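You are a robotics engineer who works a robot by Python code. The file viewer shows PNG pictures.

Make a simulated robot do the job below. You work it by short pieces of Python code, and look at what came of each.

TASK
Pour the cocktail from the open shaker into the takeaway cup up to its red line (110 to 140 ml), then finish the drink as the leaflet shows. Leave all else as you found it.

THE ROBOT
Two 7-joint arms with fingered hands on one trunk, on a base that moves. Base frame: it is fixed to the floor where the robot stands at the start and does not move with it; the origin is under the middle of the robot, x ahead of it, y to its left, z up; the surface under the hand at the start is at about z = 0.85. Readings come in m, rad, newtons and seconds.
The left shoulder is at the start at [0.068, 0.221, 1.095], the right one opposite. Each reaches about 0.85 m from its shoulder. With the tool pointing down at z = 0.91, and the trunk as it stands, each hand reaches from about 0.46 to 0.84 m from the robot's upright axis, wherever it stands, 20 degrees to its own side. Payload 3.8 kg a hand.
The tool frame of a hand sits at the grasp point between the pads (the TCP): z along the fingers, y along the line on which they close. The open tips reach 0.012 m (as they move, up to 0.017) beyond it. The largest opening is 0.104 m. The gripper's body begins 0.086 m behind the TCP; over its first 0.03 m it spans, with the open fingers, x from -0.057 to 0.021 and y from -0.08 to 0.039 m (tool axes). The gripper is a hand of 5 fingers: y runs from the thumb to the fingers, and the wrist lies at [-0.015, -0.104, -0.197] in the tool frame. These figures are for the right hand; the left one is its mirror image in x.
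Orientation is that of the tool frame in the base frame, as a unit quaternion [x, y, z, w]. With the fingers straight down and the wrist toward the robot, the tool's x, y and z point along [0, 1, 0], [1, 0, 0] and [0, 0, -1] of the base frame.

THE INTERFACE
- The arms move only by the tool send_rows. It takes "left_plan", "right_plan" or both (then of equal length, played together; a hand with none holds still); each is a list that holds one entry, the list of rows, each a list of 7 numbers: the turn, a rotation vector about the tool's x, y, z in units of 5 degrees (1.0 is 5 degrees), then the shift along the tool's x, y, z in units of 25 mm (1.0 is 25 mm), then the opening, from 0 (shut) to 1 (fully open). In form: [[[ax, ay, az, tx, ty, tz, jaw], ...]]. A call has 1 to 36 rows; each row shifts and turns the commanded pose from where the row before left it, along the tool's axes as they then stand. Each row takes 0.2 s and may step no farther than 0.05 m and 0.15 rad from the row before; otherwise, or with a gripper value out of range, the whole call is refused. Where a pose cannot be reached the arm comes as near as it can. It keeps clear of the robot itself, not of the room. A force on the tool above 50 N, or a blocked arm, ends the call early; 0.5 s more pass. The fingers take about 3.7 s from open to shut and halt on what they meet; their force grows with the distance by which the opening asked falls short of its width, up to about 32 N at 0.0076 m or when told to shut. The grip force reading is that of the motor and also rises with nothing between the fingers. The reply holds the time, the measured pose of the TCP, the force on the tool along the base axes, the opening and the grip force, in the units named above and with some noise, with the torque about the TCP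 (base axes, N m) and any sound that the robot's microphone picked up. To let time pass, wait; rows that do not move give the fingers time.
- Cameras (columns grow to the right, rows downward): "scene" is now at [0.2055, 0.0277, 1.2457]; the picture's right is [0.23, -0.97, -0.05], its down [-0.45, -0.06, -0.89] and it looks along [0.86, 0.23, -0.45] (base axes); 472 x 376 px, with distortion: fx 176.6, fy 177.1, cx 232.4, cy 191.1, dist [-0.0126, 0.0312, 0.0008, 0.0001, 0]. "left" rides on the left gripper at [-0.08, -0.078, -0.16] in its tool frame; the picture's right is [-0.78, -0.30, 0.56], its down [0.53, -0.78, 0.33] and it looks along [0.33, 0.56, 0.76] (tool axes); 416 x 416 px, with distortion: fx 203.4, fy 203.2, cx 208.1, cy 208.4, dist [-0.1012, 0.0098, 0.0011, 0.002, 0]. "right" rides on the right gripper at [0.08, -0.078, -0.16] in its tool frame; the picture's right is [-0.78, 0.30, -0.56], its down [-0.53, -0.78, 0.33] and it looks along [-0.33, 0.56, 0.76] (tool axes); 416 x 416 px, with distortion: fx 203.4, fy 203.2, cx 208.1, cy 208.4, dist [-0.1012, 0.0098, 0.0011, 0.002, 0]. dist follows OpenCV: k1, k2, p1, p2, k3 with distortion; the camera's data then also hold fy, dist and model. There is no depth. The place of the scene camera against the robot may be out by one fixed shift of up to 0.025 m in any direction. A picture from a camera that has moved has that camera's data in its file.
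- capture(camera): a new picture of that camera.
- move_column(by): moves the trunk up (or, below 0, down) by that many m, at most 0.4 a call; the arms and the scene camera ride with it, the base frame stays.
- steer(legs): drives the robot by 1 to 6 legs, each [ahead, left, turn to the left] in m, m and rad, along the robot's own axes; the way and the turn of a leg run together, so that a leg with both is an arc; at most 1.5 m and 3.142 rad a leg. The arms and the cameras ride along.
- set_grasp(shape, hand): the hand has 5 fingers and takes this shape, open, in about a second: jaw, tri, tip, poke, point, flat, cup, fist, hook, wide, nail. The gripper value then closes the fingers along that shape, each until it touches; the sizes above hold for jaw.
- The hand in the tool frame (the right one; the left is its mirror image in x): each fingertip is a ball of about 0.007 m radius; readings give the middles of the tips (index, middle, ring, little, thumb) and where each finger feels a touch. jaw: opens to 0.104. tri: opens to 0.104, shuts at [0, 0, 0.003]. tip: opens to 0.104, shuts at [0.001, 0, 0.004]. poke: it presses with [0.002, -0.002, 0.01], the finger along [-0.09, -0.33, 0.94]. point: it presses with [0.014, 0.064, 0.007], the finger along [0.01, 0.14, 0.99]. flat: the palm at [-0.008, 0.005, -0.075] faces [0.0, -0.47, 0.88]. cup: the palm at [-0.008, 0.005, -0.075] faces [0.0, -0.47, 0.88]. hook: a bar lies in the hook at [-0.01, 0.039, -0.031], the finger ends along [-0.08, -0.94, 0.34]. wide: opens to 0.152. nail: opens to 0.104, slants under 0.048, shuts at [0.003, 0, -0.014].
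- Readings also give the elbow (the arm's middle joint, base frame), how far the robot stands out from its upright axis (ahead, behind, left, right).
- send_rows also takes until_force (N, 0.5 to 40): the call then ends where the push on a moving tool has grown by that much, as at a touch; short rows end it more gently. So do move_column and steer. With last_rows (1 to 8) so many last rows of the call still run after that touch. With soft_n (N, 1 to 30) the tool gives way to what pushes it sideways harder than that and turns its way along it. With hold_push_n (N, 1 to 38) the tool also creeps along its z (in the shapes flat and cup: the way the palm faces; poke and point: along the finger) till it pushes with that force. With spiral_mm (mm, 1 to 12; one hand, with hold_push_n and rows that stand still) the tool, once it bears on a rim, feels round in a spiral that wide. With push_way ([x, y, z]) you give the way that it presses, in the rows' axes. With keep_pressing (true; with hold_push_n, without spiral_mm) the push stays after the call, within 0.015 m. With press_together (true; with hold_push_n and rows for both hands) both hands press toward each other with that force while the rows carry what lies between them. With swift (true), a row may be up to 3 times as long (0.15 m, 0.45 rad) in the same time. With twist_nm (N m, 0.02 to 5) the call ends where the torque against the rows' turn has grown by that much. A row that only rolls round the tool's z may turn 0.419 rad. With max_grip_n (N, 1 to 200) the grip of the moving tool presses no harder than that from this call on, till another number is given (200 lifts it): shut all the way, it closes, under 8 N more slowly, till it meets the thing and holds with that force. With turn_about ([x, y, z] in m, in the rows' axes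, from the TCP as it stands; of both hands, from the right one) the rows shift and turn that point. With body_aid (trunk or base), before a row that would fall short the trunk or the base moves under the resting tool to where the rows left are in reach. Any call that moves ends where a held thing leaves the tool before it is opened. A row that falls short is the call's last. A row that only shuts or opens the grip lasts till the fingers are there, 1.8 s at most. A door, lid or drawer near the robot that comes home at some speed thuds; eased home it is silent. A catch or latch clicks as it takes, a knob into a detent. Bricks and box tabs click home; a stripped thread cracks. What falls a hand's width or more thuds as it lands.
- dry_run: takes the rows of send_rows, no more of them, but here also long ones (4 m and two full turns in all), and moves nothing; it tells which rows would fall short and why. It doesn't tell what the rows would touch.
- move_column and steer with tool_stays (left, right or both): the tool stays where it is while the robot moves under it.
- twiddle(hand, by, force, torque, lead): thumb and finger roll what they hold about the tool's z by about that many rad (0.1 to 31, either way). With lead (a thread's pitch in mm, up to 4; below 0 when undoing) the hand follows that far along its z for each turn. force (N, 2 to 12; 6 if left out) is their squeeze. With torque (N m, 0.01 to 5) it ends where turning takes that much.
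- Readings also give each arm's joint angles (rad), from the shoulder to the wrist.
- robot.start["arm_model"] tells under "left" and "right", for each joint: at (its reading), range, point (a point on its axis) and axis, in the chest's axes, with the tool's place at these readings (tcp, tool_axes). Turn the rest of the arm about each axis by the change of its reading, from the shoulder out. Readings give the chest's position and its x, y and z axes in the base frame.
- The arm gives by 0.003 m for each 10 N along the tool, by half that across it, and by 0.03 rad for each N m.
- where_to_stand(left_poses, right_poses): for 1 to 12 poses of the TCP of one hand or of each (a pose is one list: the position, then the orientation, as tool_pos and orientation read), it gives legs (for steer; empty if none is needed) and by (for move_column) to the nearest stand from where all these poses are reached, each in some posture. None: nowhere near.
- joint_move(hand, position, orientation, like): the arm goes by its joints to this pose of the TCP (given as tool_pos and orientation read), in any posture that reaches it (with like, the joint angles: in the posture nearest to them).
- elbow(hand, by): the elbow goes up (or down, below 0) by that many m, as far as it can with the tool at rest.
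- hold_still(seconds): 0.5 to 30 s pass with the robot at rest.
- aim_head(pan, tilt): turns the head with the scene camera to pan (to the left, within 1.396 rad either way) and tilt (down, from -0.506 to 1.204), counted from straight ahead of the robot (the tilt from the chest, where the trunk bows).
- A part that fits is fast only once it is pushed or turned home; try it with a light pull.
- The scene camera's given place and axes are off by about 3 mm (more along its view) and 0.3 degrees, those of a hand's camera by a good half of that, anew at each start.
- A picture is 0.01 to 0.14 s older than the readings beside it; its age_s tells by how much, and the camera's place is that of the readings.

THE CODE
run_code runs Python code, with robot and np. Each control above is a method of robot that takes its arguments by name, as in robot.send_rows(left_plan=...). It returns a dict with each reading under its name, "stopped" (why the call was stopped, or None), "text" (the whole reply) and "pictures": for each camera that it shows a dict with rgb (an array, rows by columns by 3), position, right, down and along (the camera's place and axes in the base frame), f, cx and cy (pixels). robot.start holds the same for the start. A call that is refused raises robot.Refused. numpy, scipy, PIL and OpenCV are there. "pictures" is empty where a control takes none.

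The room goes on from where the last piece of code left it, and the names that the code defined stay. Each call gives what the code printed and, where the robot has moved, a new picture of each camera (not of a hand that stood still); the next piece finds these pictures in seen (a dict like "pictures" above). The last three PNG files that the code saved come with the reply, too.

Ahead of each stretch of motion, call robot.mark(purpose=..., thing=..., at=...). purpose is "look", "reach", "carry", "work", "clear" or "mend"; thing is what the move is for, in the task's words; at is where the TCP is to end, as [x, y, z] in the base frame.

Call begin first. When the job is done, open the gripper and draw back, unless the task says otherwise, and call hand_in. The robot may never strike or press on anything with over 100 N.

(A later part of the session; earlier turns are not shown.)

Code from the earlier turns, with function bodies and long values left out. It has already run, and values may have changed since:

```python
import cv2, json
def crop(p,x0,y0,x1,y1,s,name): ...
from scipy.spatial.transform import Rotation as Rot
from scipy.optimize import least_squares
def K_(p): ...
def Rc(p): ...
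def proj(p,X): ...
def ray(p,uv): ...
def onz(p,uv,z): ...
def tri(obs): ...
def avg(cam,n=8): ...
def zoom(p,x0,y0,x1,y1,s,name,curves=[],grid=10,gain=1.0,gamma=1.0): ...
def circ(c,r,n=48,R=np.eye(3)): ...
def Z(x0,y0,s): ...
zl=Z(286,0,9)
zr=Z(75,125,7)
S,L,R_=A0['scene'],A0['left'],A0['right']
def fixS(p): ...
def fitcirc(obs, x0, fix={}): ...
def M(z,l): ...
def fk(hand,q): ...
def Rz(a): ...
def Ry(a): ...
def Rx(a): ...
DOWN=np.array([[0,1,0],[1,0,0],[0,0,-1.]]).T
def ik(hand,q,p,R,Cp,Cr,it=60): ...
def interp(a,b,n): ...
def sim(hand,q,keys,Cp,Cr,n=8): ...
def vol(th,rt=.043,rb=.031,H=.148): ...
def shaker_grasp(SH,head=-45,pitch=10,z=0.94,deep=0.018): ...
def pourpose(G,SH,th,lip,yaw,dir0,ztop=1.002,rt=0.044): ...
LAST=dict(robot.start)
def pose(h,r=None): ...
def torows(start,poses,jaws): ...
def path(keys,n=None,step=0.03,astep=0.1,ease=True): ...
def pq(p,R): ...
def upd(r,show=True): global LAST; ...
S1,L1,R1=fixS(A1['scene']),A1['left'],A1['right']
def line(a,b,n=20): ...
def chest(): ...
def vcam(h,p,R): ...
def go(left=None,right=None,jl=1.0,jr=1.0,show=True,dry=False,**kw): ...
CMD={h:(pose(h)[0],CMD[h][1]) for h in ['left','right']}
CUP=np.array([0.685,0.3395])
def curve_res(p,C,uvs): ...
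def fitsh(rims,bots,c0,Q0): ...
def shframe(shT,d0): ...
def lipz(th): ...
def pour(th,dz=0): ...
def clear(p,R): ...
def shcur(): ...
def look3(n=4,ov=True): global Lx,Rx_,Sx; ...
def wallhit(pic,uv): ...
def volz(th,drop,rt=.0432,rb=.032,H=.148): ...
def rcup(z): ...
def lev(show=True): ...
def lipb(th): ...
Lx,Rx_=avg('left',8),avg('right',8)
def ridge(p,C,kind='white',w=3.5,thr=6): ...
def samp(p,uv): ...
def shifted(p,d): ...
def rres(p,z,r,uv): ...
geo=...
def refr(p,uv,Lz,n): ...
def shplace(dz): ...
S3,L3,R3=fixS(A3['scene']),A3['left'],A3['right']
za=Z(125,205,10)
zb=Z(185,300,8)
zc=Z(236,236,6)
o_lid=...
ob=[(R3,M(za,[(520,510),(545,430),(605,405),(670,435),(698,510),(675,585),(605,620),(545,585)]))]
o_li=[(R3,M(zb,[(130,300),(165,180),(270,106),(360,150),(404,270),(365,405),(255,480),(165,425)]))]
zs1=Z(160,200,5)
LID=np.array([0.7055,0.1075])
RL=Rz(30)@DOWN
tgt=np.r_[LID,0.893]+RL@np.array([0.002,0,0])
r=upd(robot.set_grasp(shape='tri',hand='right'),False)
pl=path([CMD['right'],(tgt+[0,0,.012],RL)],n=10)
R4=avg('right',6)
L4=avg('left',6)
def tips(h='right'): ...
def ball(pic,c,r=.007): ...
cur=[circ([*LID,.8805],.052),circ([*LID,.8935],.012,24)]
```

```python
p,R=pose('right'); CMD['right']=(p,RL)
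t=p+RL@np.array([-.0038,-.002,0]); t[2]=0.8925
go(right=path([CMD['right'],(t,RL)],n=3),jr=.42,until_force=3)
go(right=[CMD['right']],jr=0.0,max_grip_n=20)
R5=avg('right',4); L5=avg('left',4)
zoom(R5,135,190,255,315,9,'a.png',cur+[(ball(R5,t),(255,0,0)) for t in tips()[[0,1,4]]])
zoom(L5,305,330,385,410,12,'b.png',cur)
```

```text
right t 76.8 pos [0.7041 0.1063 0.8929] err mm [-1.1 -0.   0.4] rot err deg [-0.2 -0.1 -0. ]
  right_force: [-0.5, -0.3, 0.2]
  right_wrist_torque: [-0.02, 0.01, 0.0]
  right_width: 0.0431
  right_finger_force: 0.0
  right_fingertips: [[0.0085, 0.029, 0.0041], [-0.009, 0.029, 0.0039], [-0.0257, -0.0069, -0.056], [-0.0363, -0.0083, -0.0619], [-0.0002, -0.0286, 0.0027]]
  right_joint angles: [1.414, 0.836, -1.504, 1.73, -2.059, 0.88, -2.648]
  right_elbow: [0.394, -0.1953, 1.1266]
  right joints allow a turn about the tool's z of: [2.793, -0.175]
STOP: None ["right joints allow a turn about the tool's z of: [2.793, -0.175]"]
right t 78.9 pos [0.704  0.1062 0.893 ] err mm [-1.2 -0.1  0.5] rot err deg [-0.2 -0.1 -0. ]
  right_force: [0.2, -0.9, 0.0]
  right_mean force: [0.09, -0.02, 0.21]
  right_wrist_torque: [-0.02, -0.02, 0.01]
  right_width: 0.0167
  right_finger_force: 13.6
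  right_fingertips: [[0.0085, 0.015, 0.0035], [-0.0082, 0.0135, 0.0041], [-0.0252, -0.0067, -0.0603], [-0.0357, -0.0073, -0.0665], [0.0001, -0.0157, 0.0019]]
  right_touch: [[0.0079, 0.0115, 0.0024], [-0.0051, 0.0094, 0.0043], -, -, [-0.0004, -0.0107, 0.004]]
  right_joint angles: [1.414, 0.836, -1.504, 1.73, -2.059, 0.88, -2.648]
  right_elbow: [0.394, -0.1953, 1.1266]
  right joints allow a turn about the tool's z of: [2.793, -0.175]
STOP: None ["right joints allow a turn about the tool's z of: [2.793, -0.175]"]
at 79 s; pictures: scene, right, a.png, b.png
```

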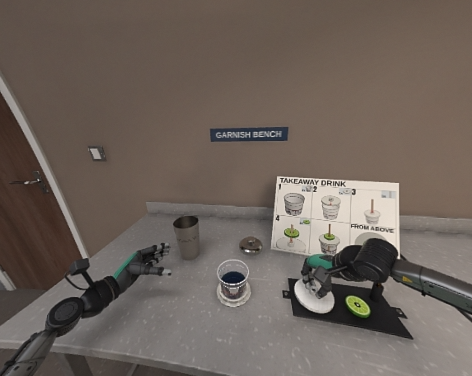

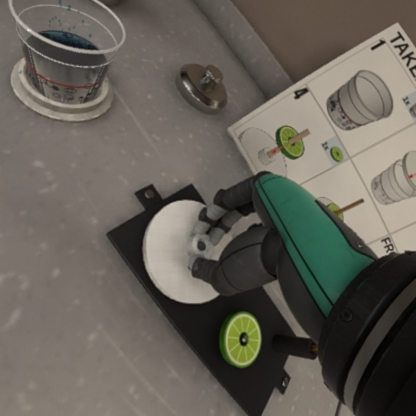

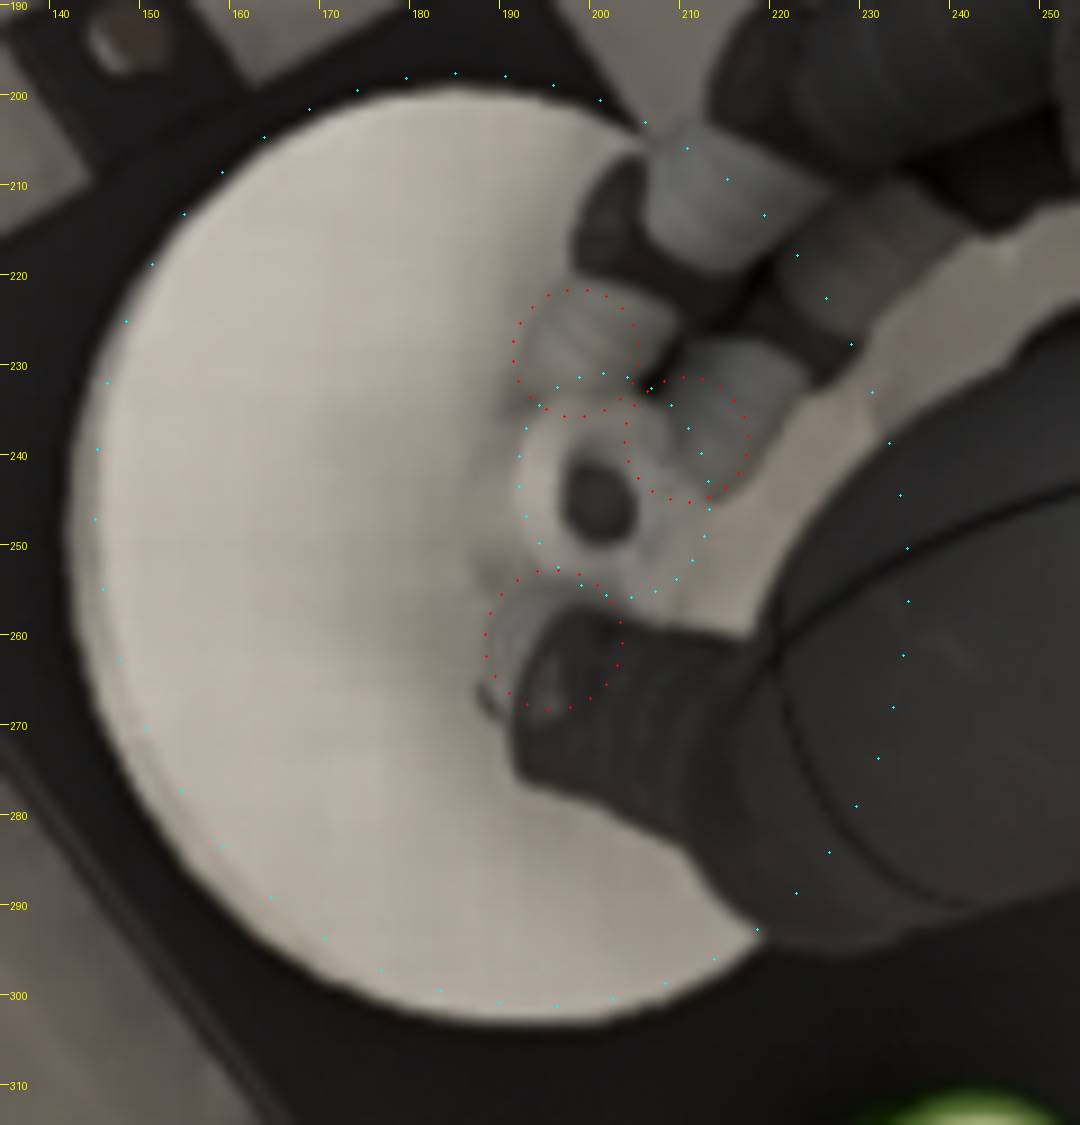

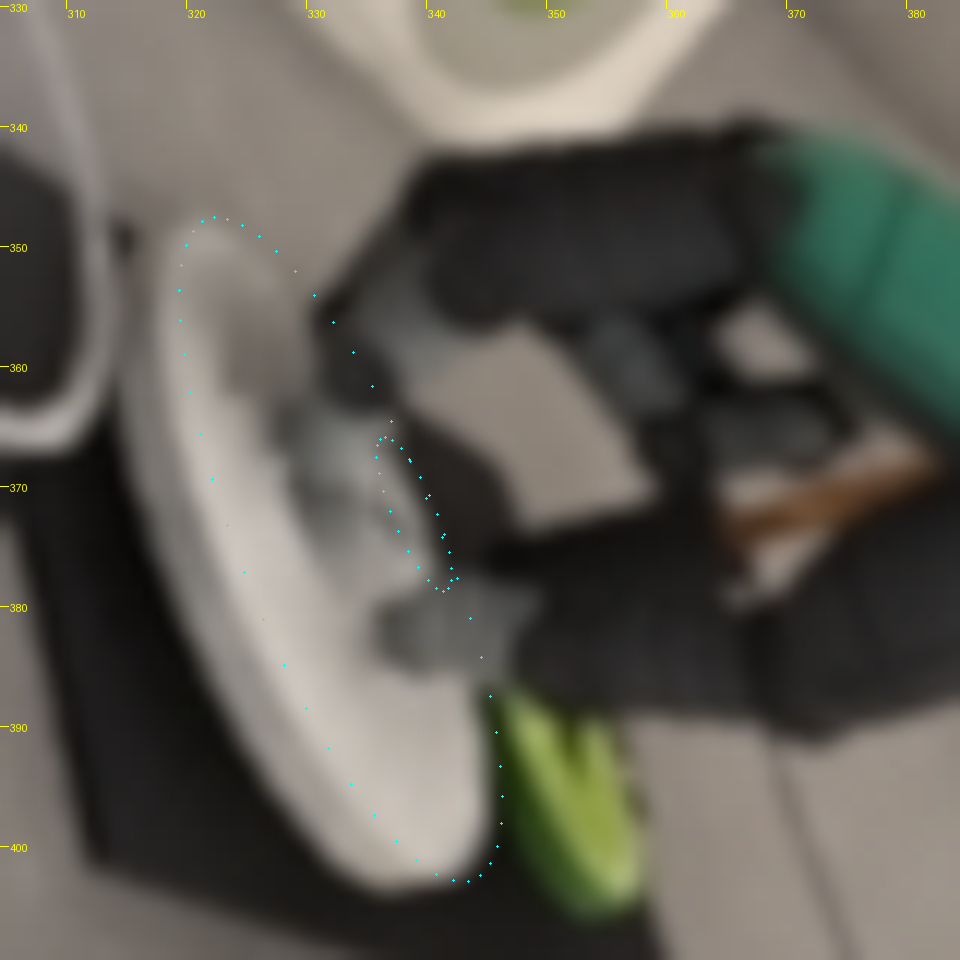

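```python
p,R=pose('right'); CMD['right']=(p,RL); LG=(p.copy(),R.copy())
robot.mark(purpose='carry',thing='lid',at=[float(CUP[0]),float(CUP[1]),0.948])
pl=path([(p,RL),(p+[0,0,.028],RL),(np.array([.699,.17,.975]),RL),(np.array([.69,.28,.985]),RL),(np.r_[CUP,.969],RL)],n=18)
if go(right=pl,jr=0.0,dry=True): go(right=pl,jr=0.0)
def lidcur():
    p,R=pose('right'); c=p+R@np.array([0.0005,0,.0135])
    return [circ(c,.052),(circ([*CUP,.9309],.0457),(255,0,0))]
def look_cup(cur,n=6):
    global Sx,Lx,Rx_
    Sx,Lx,Rx_=fixS(avg('scene',n)),avg('left',n),avg('right',n)
    zoom(Rx_,110,185,250,320,8,'a.png',cur); zoom(Lx,235,270,355,390,9,'b.png',cur); zoom(Sx,200,235,270,312,13,'c.png',cur)
look_cup(lidcur())
```

```text
every row is in reach
right fingertips at the last pose, as now bent (base frame): [[0.694, 0.354, 0.966], [0.702, 0.338, 0.965], [0.692, 0.314, 1.03], [0.698, 0.304, 1.036], [0.672, 0.331, 0.966]]
right t 83.1 pos [0.6857 0.3382 0.9686] err mm [ 0.7 -1.3 -0.4] rot err deg [-0.2 -0.1 -0. ]
  right_force: [0.2, -0.1, 0.3]
  right_wrist_torque: [0.0, 0.01, 0.0]
  right_width: 0.016
  right_finger_force: 14.2
  right_fingertips: [[0.0085, 0.015, 0.0035], [-0.0085, 0.0143, 0.0041], [-0.025, -0.0048, -0.0649], [-0.0376, -0.006, -0.0695], [0.0001, -0.0157, 0.0019]]
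  right_touch: [[0.0078, 0.0105, 0.0031], [-0.0047, 0.0104, 0.0038], -, -, [0.0001, -0.0107, 0.0031]]
  right_joint angles: [1.574, 0.204, -1.496, 1.471, -2.14, 1.15, -2.313]
  right_elbow: [0.4729, -0.0278, 1.1528]
  right joints allow a turn about the tool's z of: [1.396, -0.349]
STOP: None ["right joints allow a turn about the tool's z of: [1.396, -0.349]"]
at 83 s; pictures: scene, right, a.png, b.png, c.png
```

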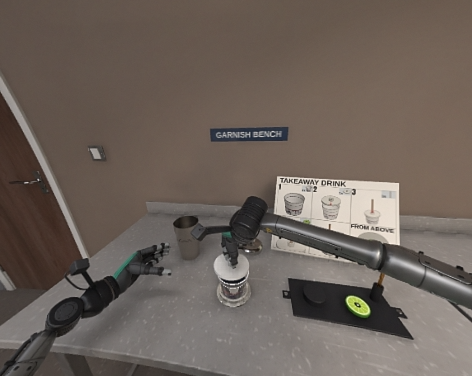

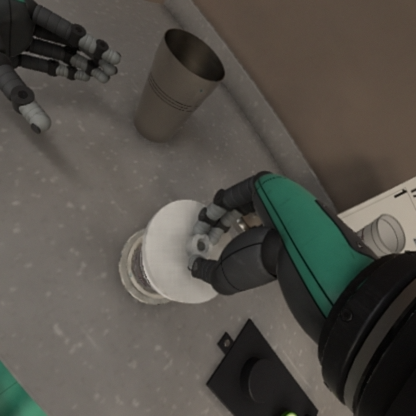

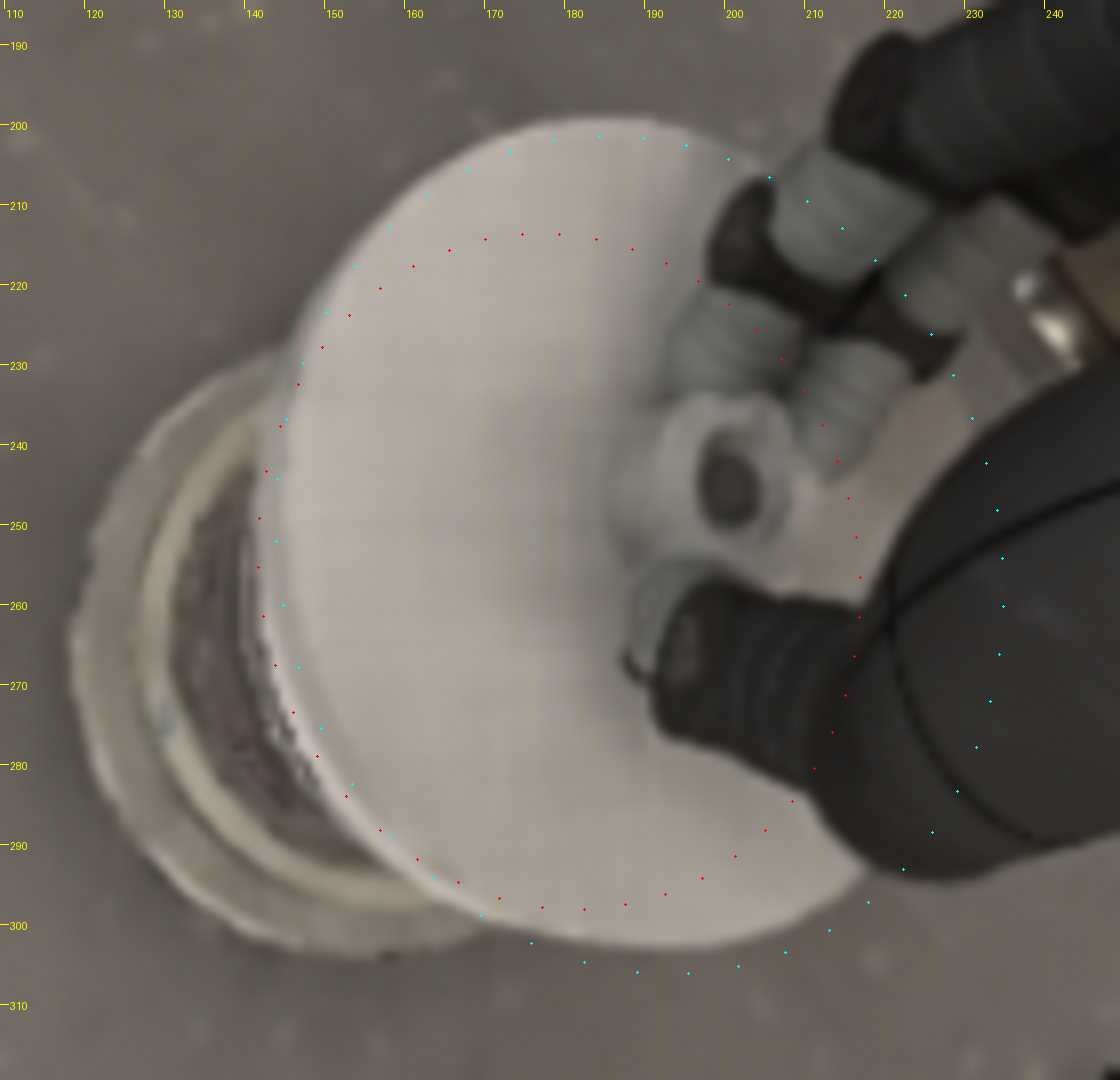

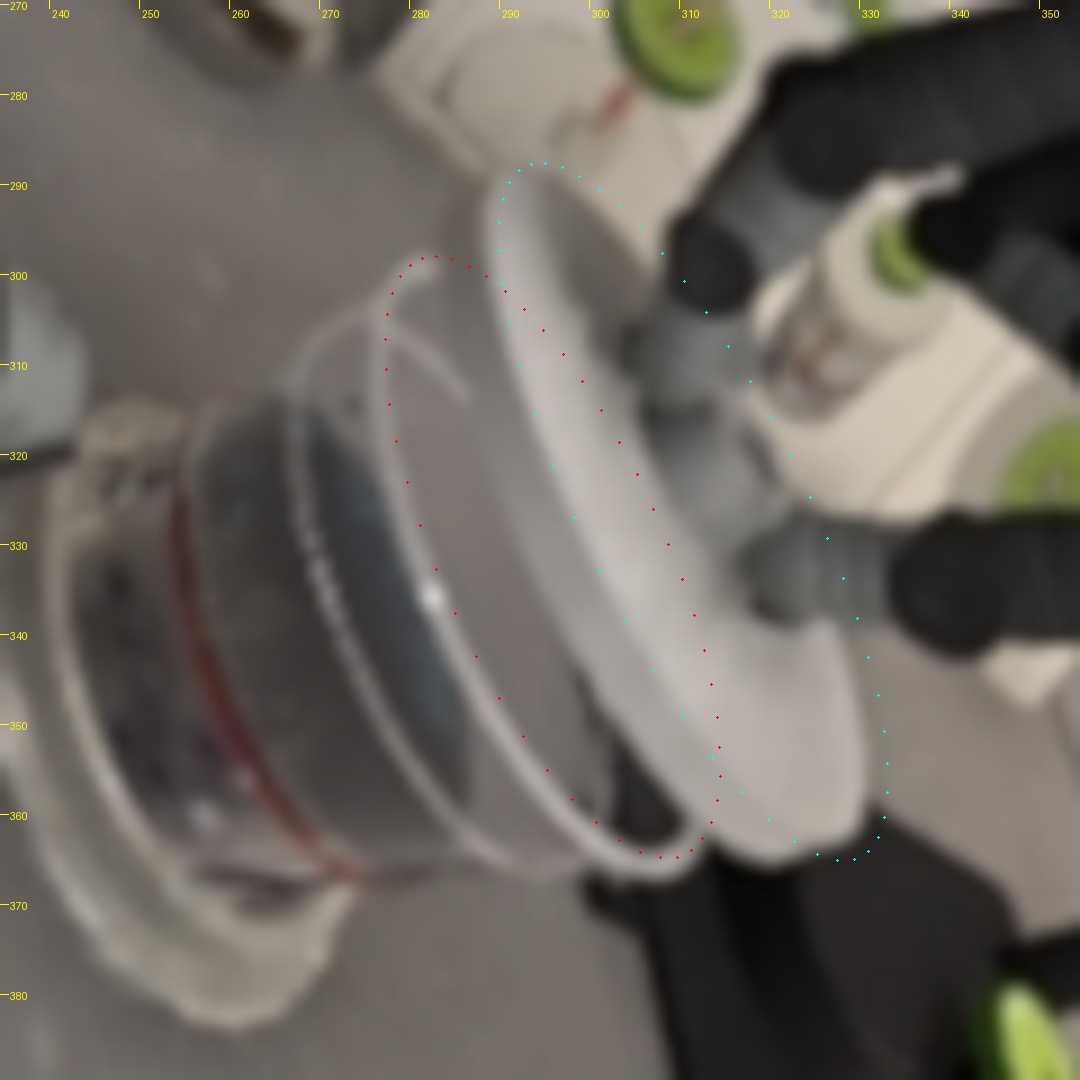

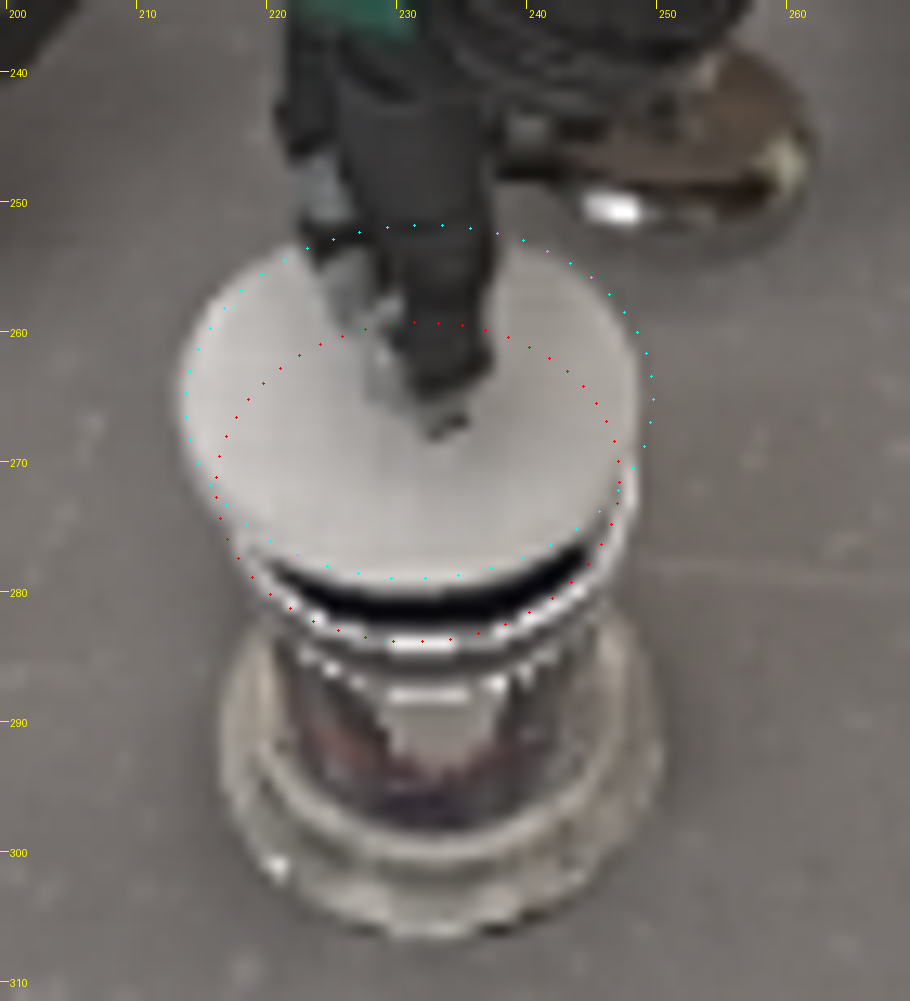

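```python
za=Z(110,185,8); zb=Z(235,270,9); zc=Z(200,235,13)
def jacls(f,x0,h=1e-4):
    n=len(x0); return least_squares(f,x0,lambda x: np.array([(f(x+h*e)-f(x-h*e))/(2*h) for e in np.eye(n)]).T)
def cupoff(p,which=(0,1,2)):
    o=np.zeros(3)
    for it in range(3):
        ob={j:ridge(shifted(p,o),circ([*CUP,geo[2*j]],geo[2*j+1],72),'red' if j==2 else 'white',w=3,thr=5) for j in which}
        r=least_squares(lambda o: np.concatenate([rres(shifted(p,o),geo[2*j],geo[2*j+1],u) for j,u in ob.items()]+[o/.003]),o,loss='soft_l1',f_scale=.3,x_scale=1e-3); o=r.x
    return o
samp(L3,np.zeros((1,2)));samp(S3,np.zeros((1,2)))
oL=cupoff(L3); oS=cupoff(S3,(0,)); print(oL,oS, Lx['position']-L3['position'], Sx['position']-S3['position'])
def imshift(a,b,x0,y0,x1,y1):
    A=a['rgbf'][y0:y1,x0:x1].mean(2).astype(np.float32);B=b['rgbf'][y0:y1,x0:x1].mean(2).astype(np.float32)
    W=np.eye(2,3,dtype=np.float32); cc,W=cv2.findTransformECC(A,B,W,cv2.MOTION_TRANSLATION); return W[:,2],cc
print(imshift(L3,Lx,236,320,280,388),imshift(S3,Sx,210,285,256,312))
LC=shifted(L3,oL); SC=shifted(S3,oS)
ltop=[(LC,M(zb,[(525,165),(560,180),(835,625),(858,710),(866,780),(855,825),(503,270),(535,400)])),(SC,M(zc,[(180,390),(215,300),(295,247),(545,252),(610,315),(638,400)]))]
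lbot=[(LC,M(zb,[(470,380),(510,510),(590,680),(680,800),(770,862)])),(SC,M(zc,[(415,590),(290,560),(550,555)]))]
rtop=M(za,[(610,116),(500,140),(720,138),(670,950),(780,925),(860,875),(283,520),(300,670),(350,780)]); rbot=M(za,[(253,520),(275,370),(310,300)])
rco=M(za,[(70,650),(100,520),(170,415),(280,345),(100,790),(190,900),(350,957),(480,935)]); rrim=M(za,[(262,620),(290,720),(340,810),(420,885)])
lco=M(zb,[(20,720),(80,880),(160,995),(235,1025),(310,985)])
def f(x,w=1):
    Q=Rot.from_rotvec([x[3],x[4],0]).as_matrix(); c=np.r_[CUP,.955]+x[:3]; top=circ(c,.052+x[5],720,Q); bot=circ(c-(.009+x[6])*Q[:,2],.052+x[5],720,Q)
    RC=shifted(Rx_,x[7:10]); out=[]
    for p,u in ltop+[(RC,rtop)]: out+=curve_res(p,top,u)
    for p,u in lbot+[(RC,rbot)]: out+=curve_res(p,bot,u)
    co=circ([*CUP,.851],.053+x[10],720)
    out+=curve_res(RC,co,rco)+curve_res(LC,co,lco)+curve_res(RC,circ([*CUP,geo[0]],geo[1],720),rrim)
    return np.r_[out,x[7:10]/.004,x[3:5]/.03]
r=jacls(f,np.zeros(11)); print((r.x*1000).round(1),np.abs(r.fun).mean()); xl=r.x
```

```text
[-0.00128937  0.00209215  0.00325189] [-0.00029018  0.00232235  0.00061456] [ 0.e+00 -1.e-04  4.e-04] [1.e-04 1.e-04 0.e+00]
(array([-0.20896284,  0.7636415 ], dtype=float32), 0.9765645012900198) (array([-0.12062437, -0.01012634], dtype=float32), 0.9311229443868599)
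[-0.4  3.7  2.2 25.4  3.5 -1.9 -0.5  1.8  1.5 -3.  -0.9] 0.5512857437922694
at 83 s; pictures: none, as the robot has not moved
```

```python
p,R=pose('right'); CMD['right']=(p,RL)
t=p+[.0005,-.0033,0]
pl=[(t+[0,0,-d],RL) for d in [.004,.008,.012,.015,.018,.021,.024,.026]]
go(right=pl,jr=0.0,until_force=3)
look_cup([])
```

```text
right t 85.3 pos [0.6852 0.3373 0.9465] err mm [-1.   2.4  3.9] rot err deg [-0.2 -0.1 -0. ]
  right_force: [0.4, 1.0, 0.5]
  right_wrist_torque: [-0.06, 0.03, 0.02]
  right_width: 0.0162
  right_finger_force: 17.6
  right_fingertips: [[0.0089, 0.0139, 0.0033], [-0.0092, 0.0126, 0.0028], [-0.025, -0.0048, -0.0649], [-0.0376, -0.006, -0.0695], [0.0006, -0.0156, 0.0021]]
  right_touch: [[0.007, 0.0104, 0.0028], [-0.0072, 0.0093, 0.0054], -, -, [-0.0001, -0.0123, 0.0033]]
  right_joint angles: [1.543, 0.213, -1.522, 1.475, -2.171, 1.117, -2.297]
  right_elbow: [0.471, -0.033, 1.1458]
  right joints allow a turn about the tool's z of: [1.571, -0.349]
STOP: stopped in row 8 (right hand): the force on the tool changed by as much as was asked; the commanded pose now lies on the row's line, as far along as the tool got ["right joints allow a turn about the tool's z of: [1.571, -0.349]", "stopped in row 8 (right hand): the force on the tool changed by as much as was asked; the commanded pose now lies on the row's line, as far along as the tool got"]
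at 85 s; pictures: scene, right, a.png, b.png, c.png
```

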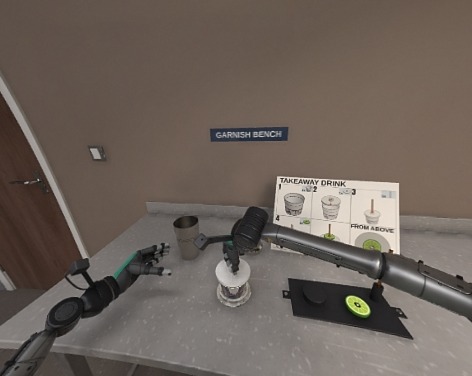

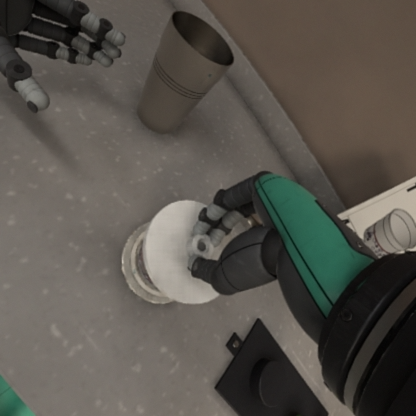

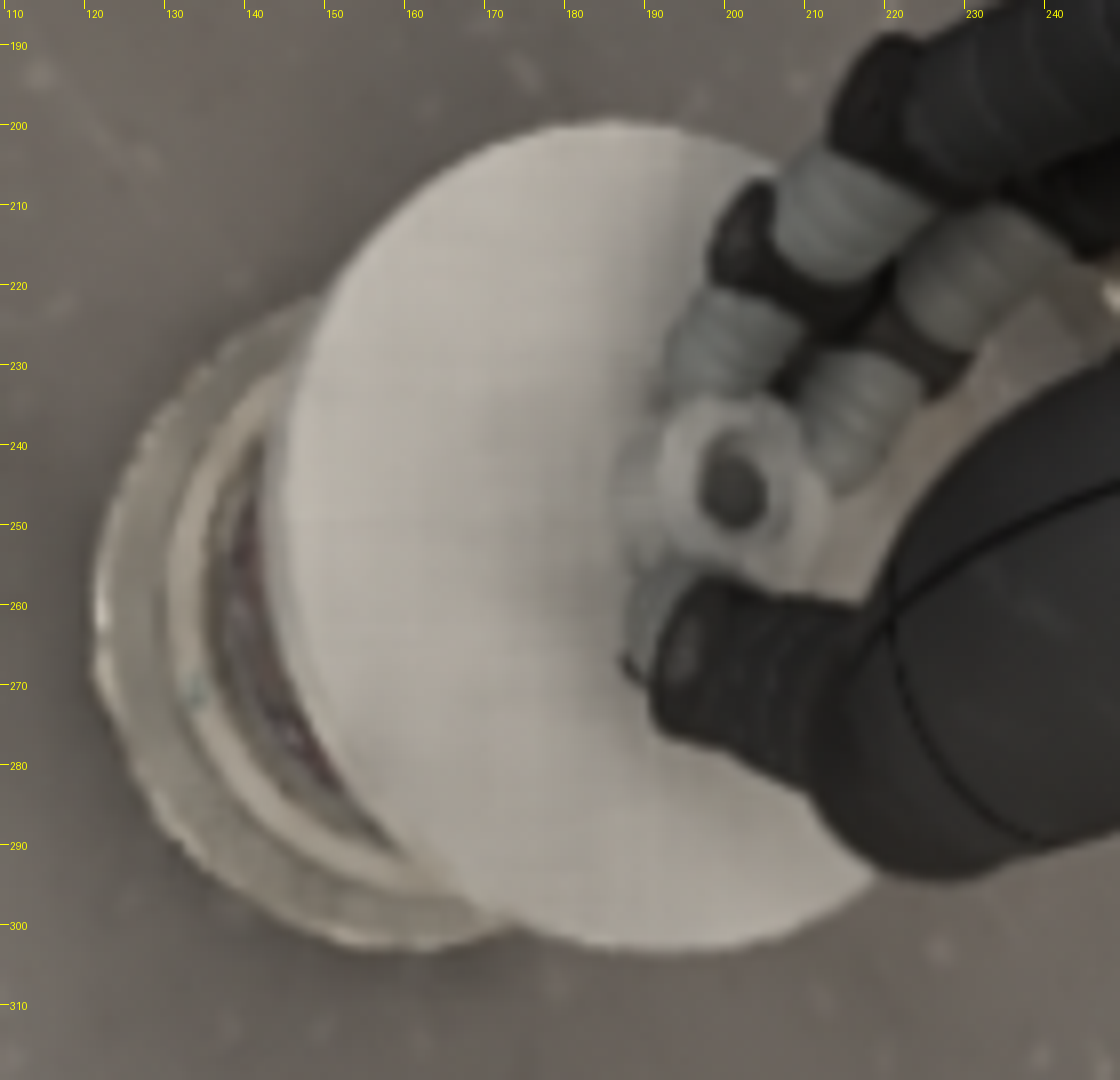

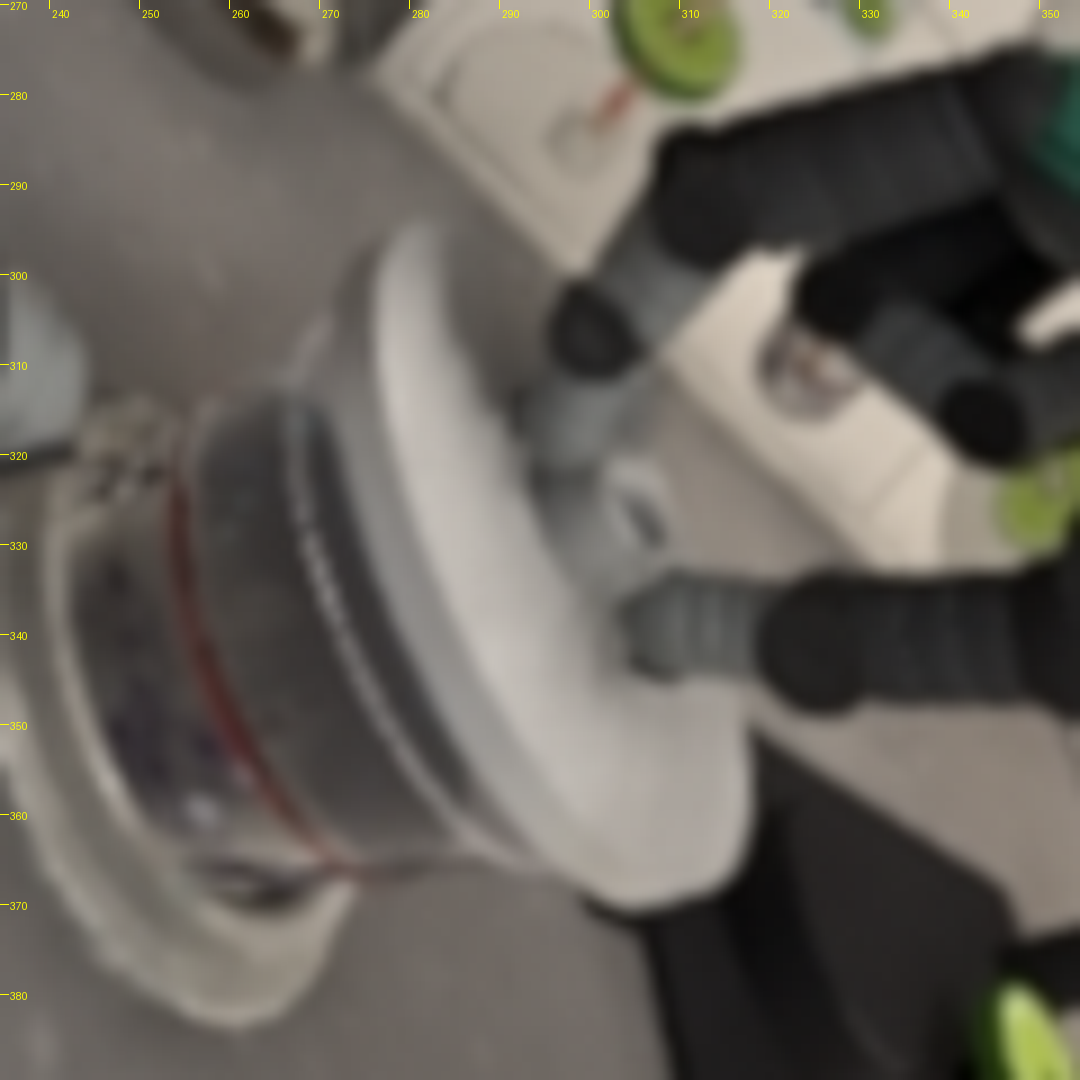

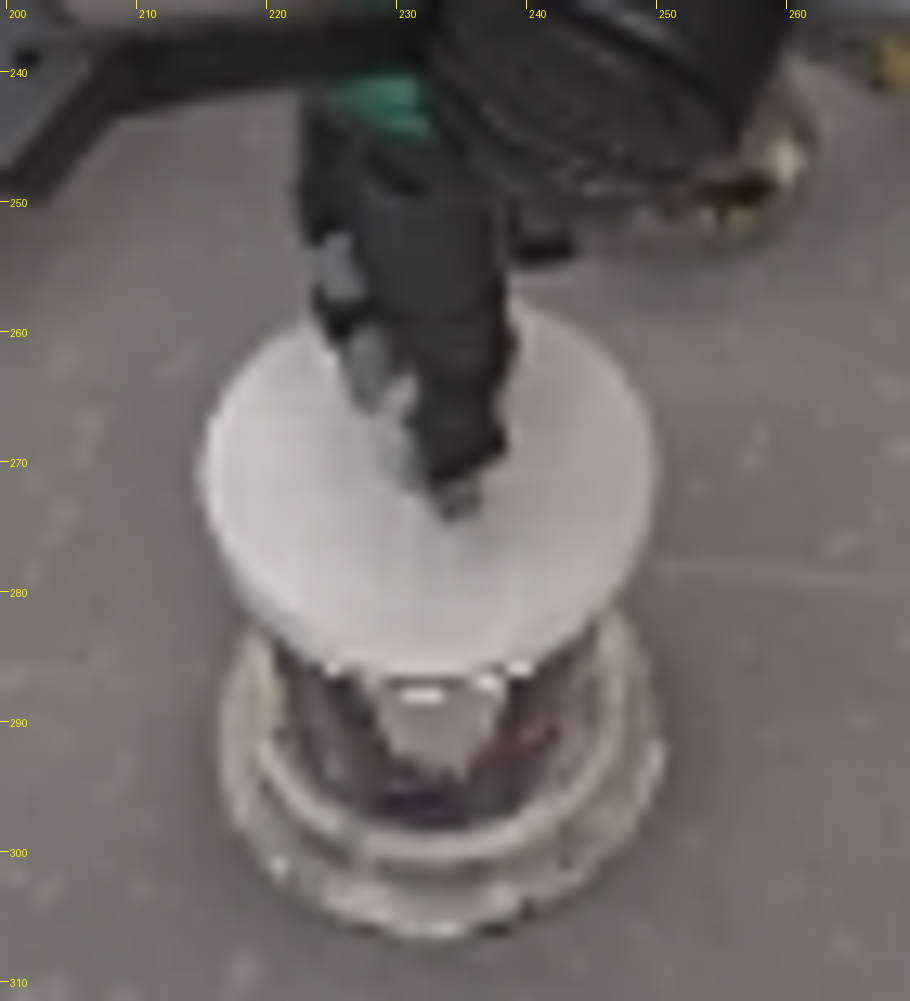

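```python
Lpre=Lx
p,R=pose('right'); CMD['right']=(p,RL)
robot.mark(purpose='work',thing='lid',at=[float(p[0]),float(p[1]),0.942])
r=go(right=[(p+[0,0,-d],RL) for d in np.arange(1,9)*.0015],jr=0.0,until_force=20)
look_cup([])
```

```text
right t 87.2 pos [0.6862 0.3374 0.9456] err mm [ 1.   0.1 11.1] rot err deg [ 0.4 -0.2  0.2]
  right_force: [-1.2, -0.6, 17.1]
  right_wrist_torque: [-0.02, 0.11, -0.01]
  right_width: 0.0162
  right_finger_force: 19.8
  right_fingertips: [[0.0077, 0.0138, 0.0041], [-0.0092, 0.0126, 0.0028], [-0.0252, -0.0037, -0.0654], [-0.0376, -0.006, -0.0695], [-0.0003, -0.0162, 0.0033]]
  right_touch: [[0.006, 0.0101, 0.0048], [-0.0069, 0.0102, 0.0063], -, -, [0.0015, -0.0148, 0.005]]
  right_joint angles: [1.536, 0.215, -1.524, 1.471, -2.175, 1.103, -2.299]
  right_elbow: [0.4743, -0.0335, 1.1427]
  right joints allow a turn about the tool's z of: [1.571, -0.349]
STOP: None ["right joints allow a turn about the tool's z of: [1.571, -0.349]", 'heard: snap']
at 87 s; pictures: scene, a.png, b.png, c.png
```

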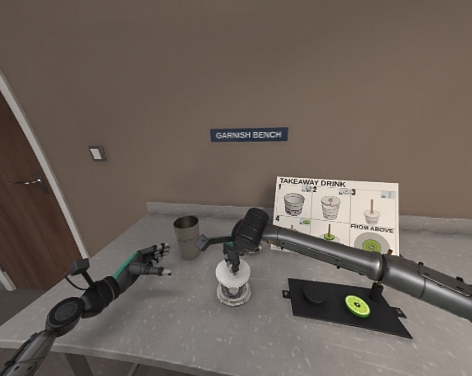

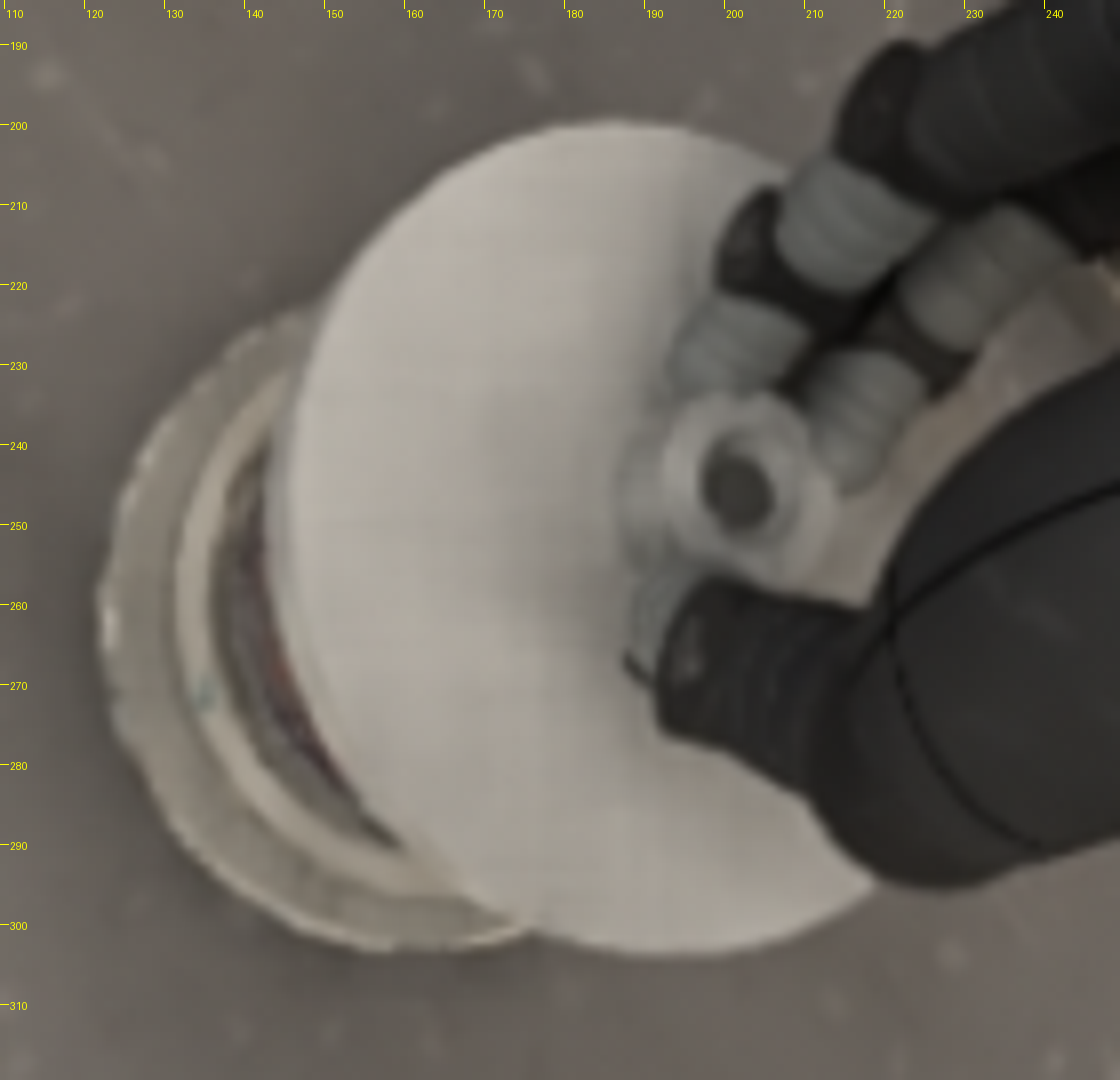

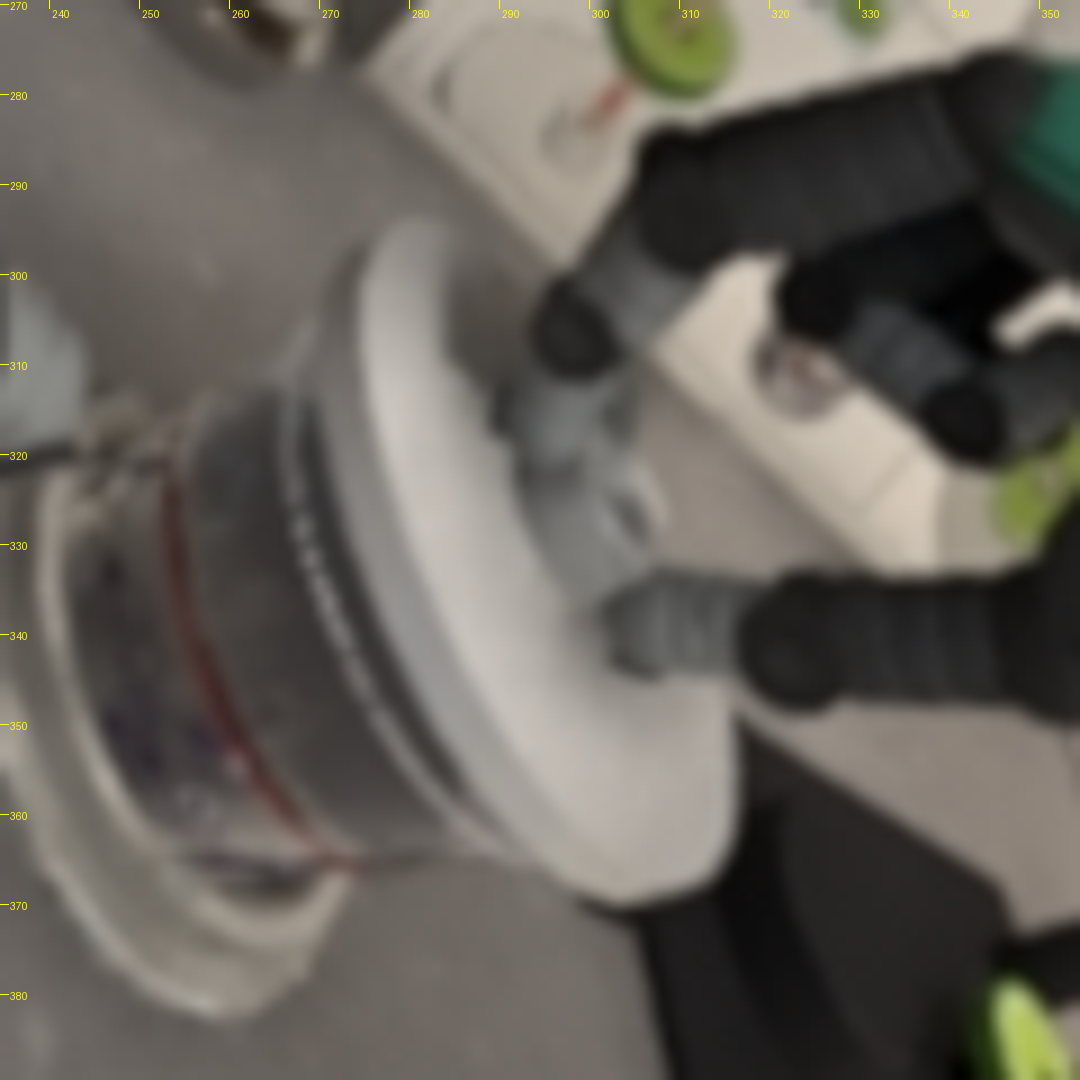

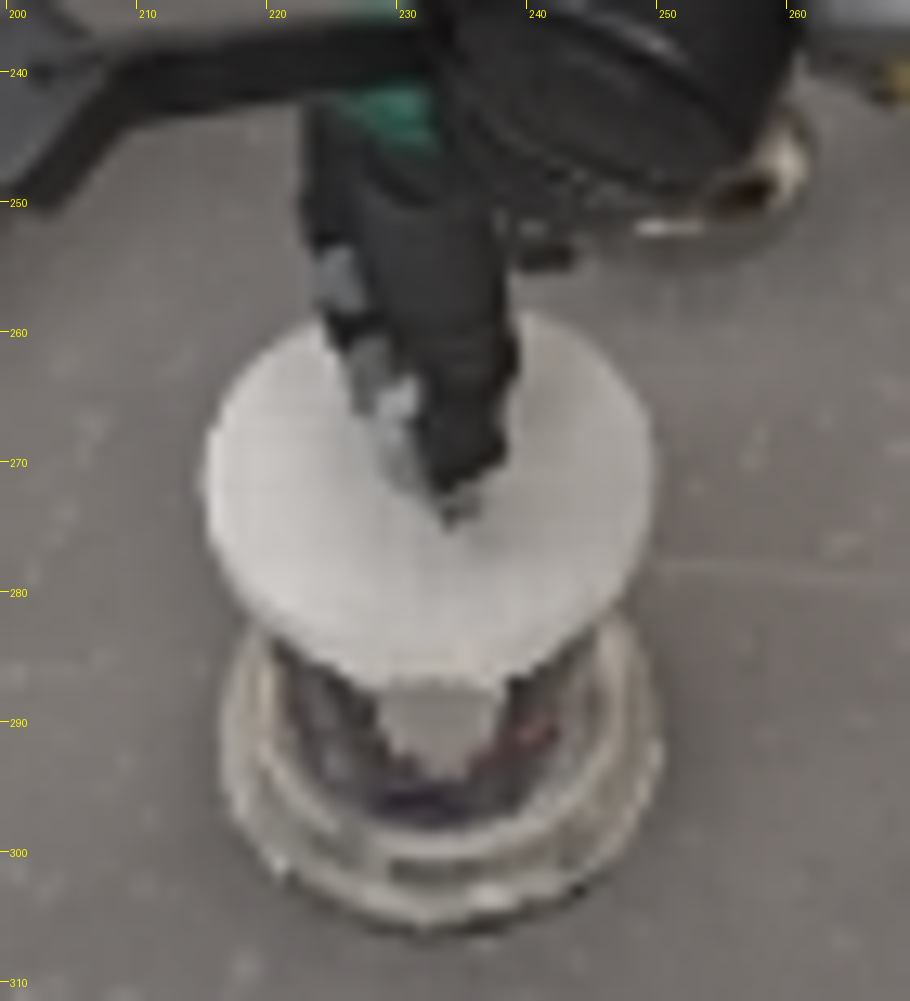

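```python
Lpost=Lx
c=CMD['right'][0]
pl=[(np.r_[c[:2],z],RL) for z in [.939,.943,.9455,.947,.9485,.9485,.9485,.9485,.9485]]
r=go(right=pl,jr=0.0)
look_cup([])
print(imshift(Lpre,Lx,250,322,268,362),imshift(Lpre,Lx,290,260,320,290))
```

```text
right t 89.1 pos [0.6861 0.3363 0.9486] err mm [ 0.9 -1.   0.1] rot err deg [ 0.  0. -0.]
  right_force: [0.3, -1.3, -1.7]
  right_mean force: [0.27, -0.17, -1.48]
  right_wrist_torque: [-0.01, 0.01, -0.01]
  right_width: 0.015
  right_finger_force: 20.3
  right_fingertips: [[0.0077, 0.0136, 0.0031], [-0.0092, 0.0126, 0.0028], [-0.0252, -0.0037, -0.0654], [-0.0376, -0.006, -0.0695], [-0.0019, -0.017, 0.0024]]
  right_touch: [[0.0057, 0.009, 0.0028], [-0.0072, 0.0098, 0.0058], -, -, [-0.002, -0.0117, 0.0027]]
  right_joint angles: [1.546, 0.216, -1.52, 1.478, -2.162, 1.119, -2.3]
  right_elbow: [0.4751, -0.0342, 1.147]
  right joints allow a turn about the tool's z of: [1.571, -0.349]
STOP: None ["right joints allow a turn about the tool's z of: [1.571, -0.349]"]
(array([2.6663377 , 0.09767903], dtype=float32), 0.9267048556734352) (array([0.44178683, 0.32643378], dtype=float32), 0.9370008139144465)
at 89 s; pictures: scene, right, a.png, b.png, c.png
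```

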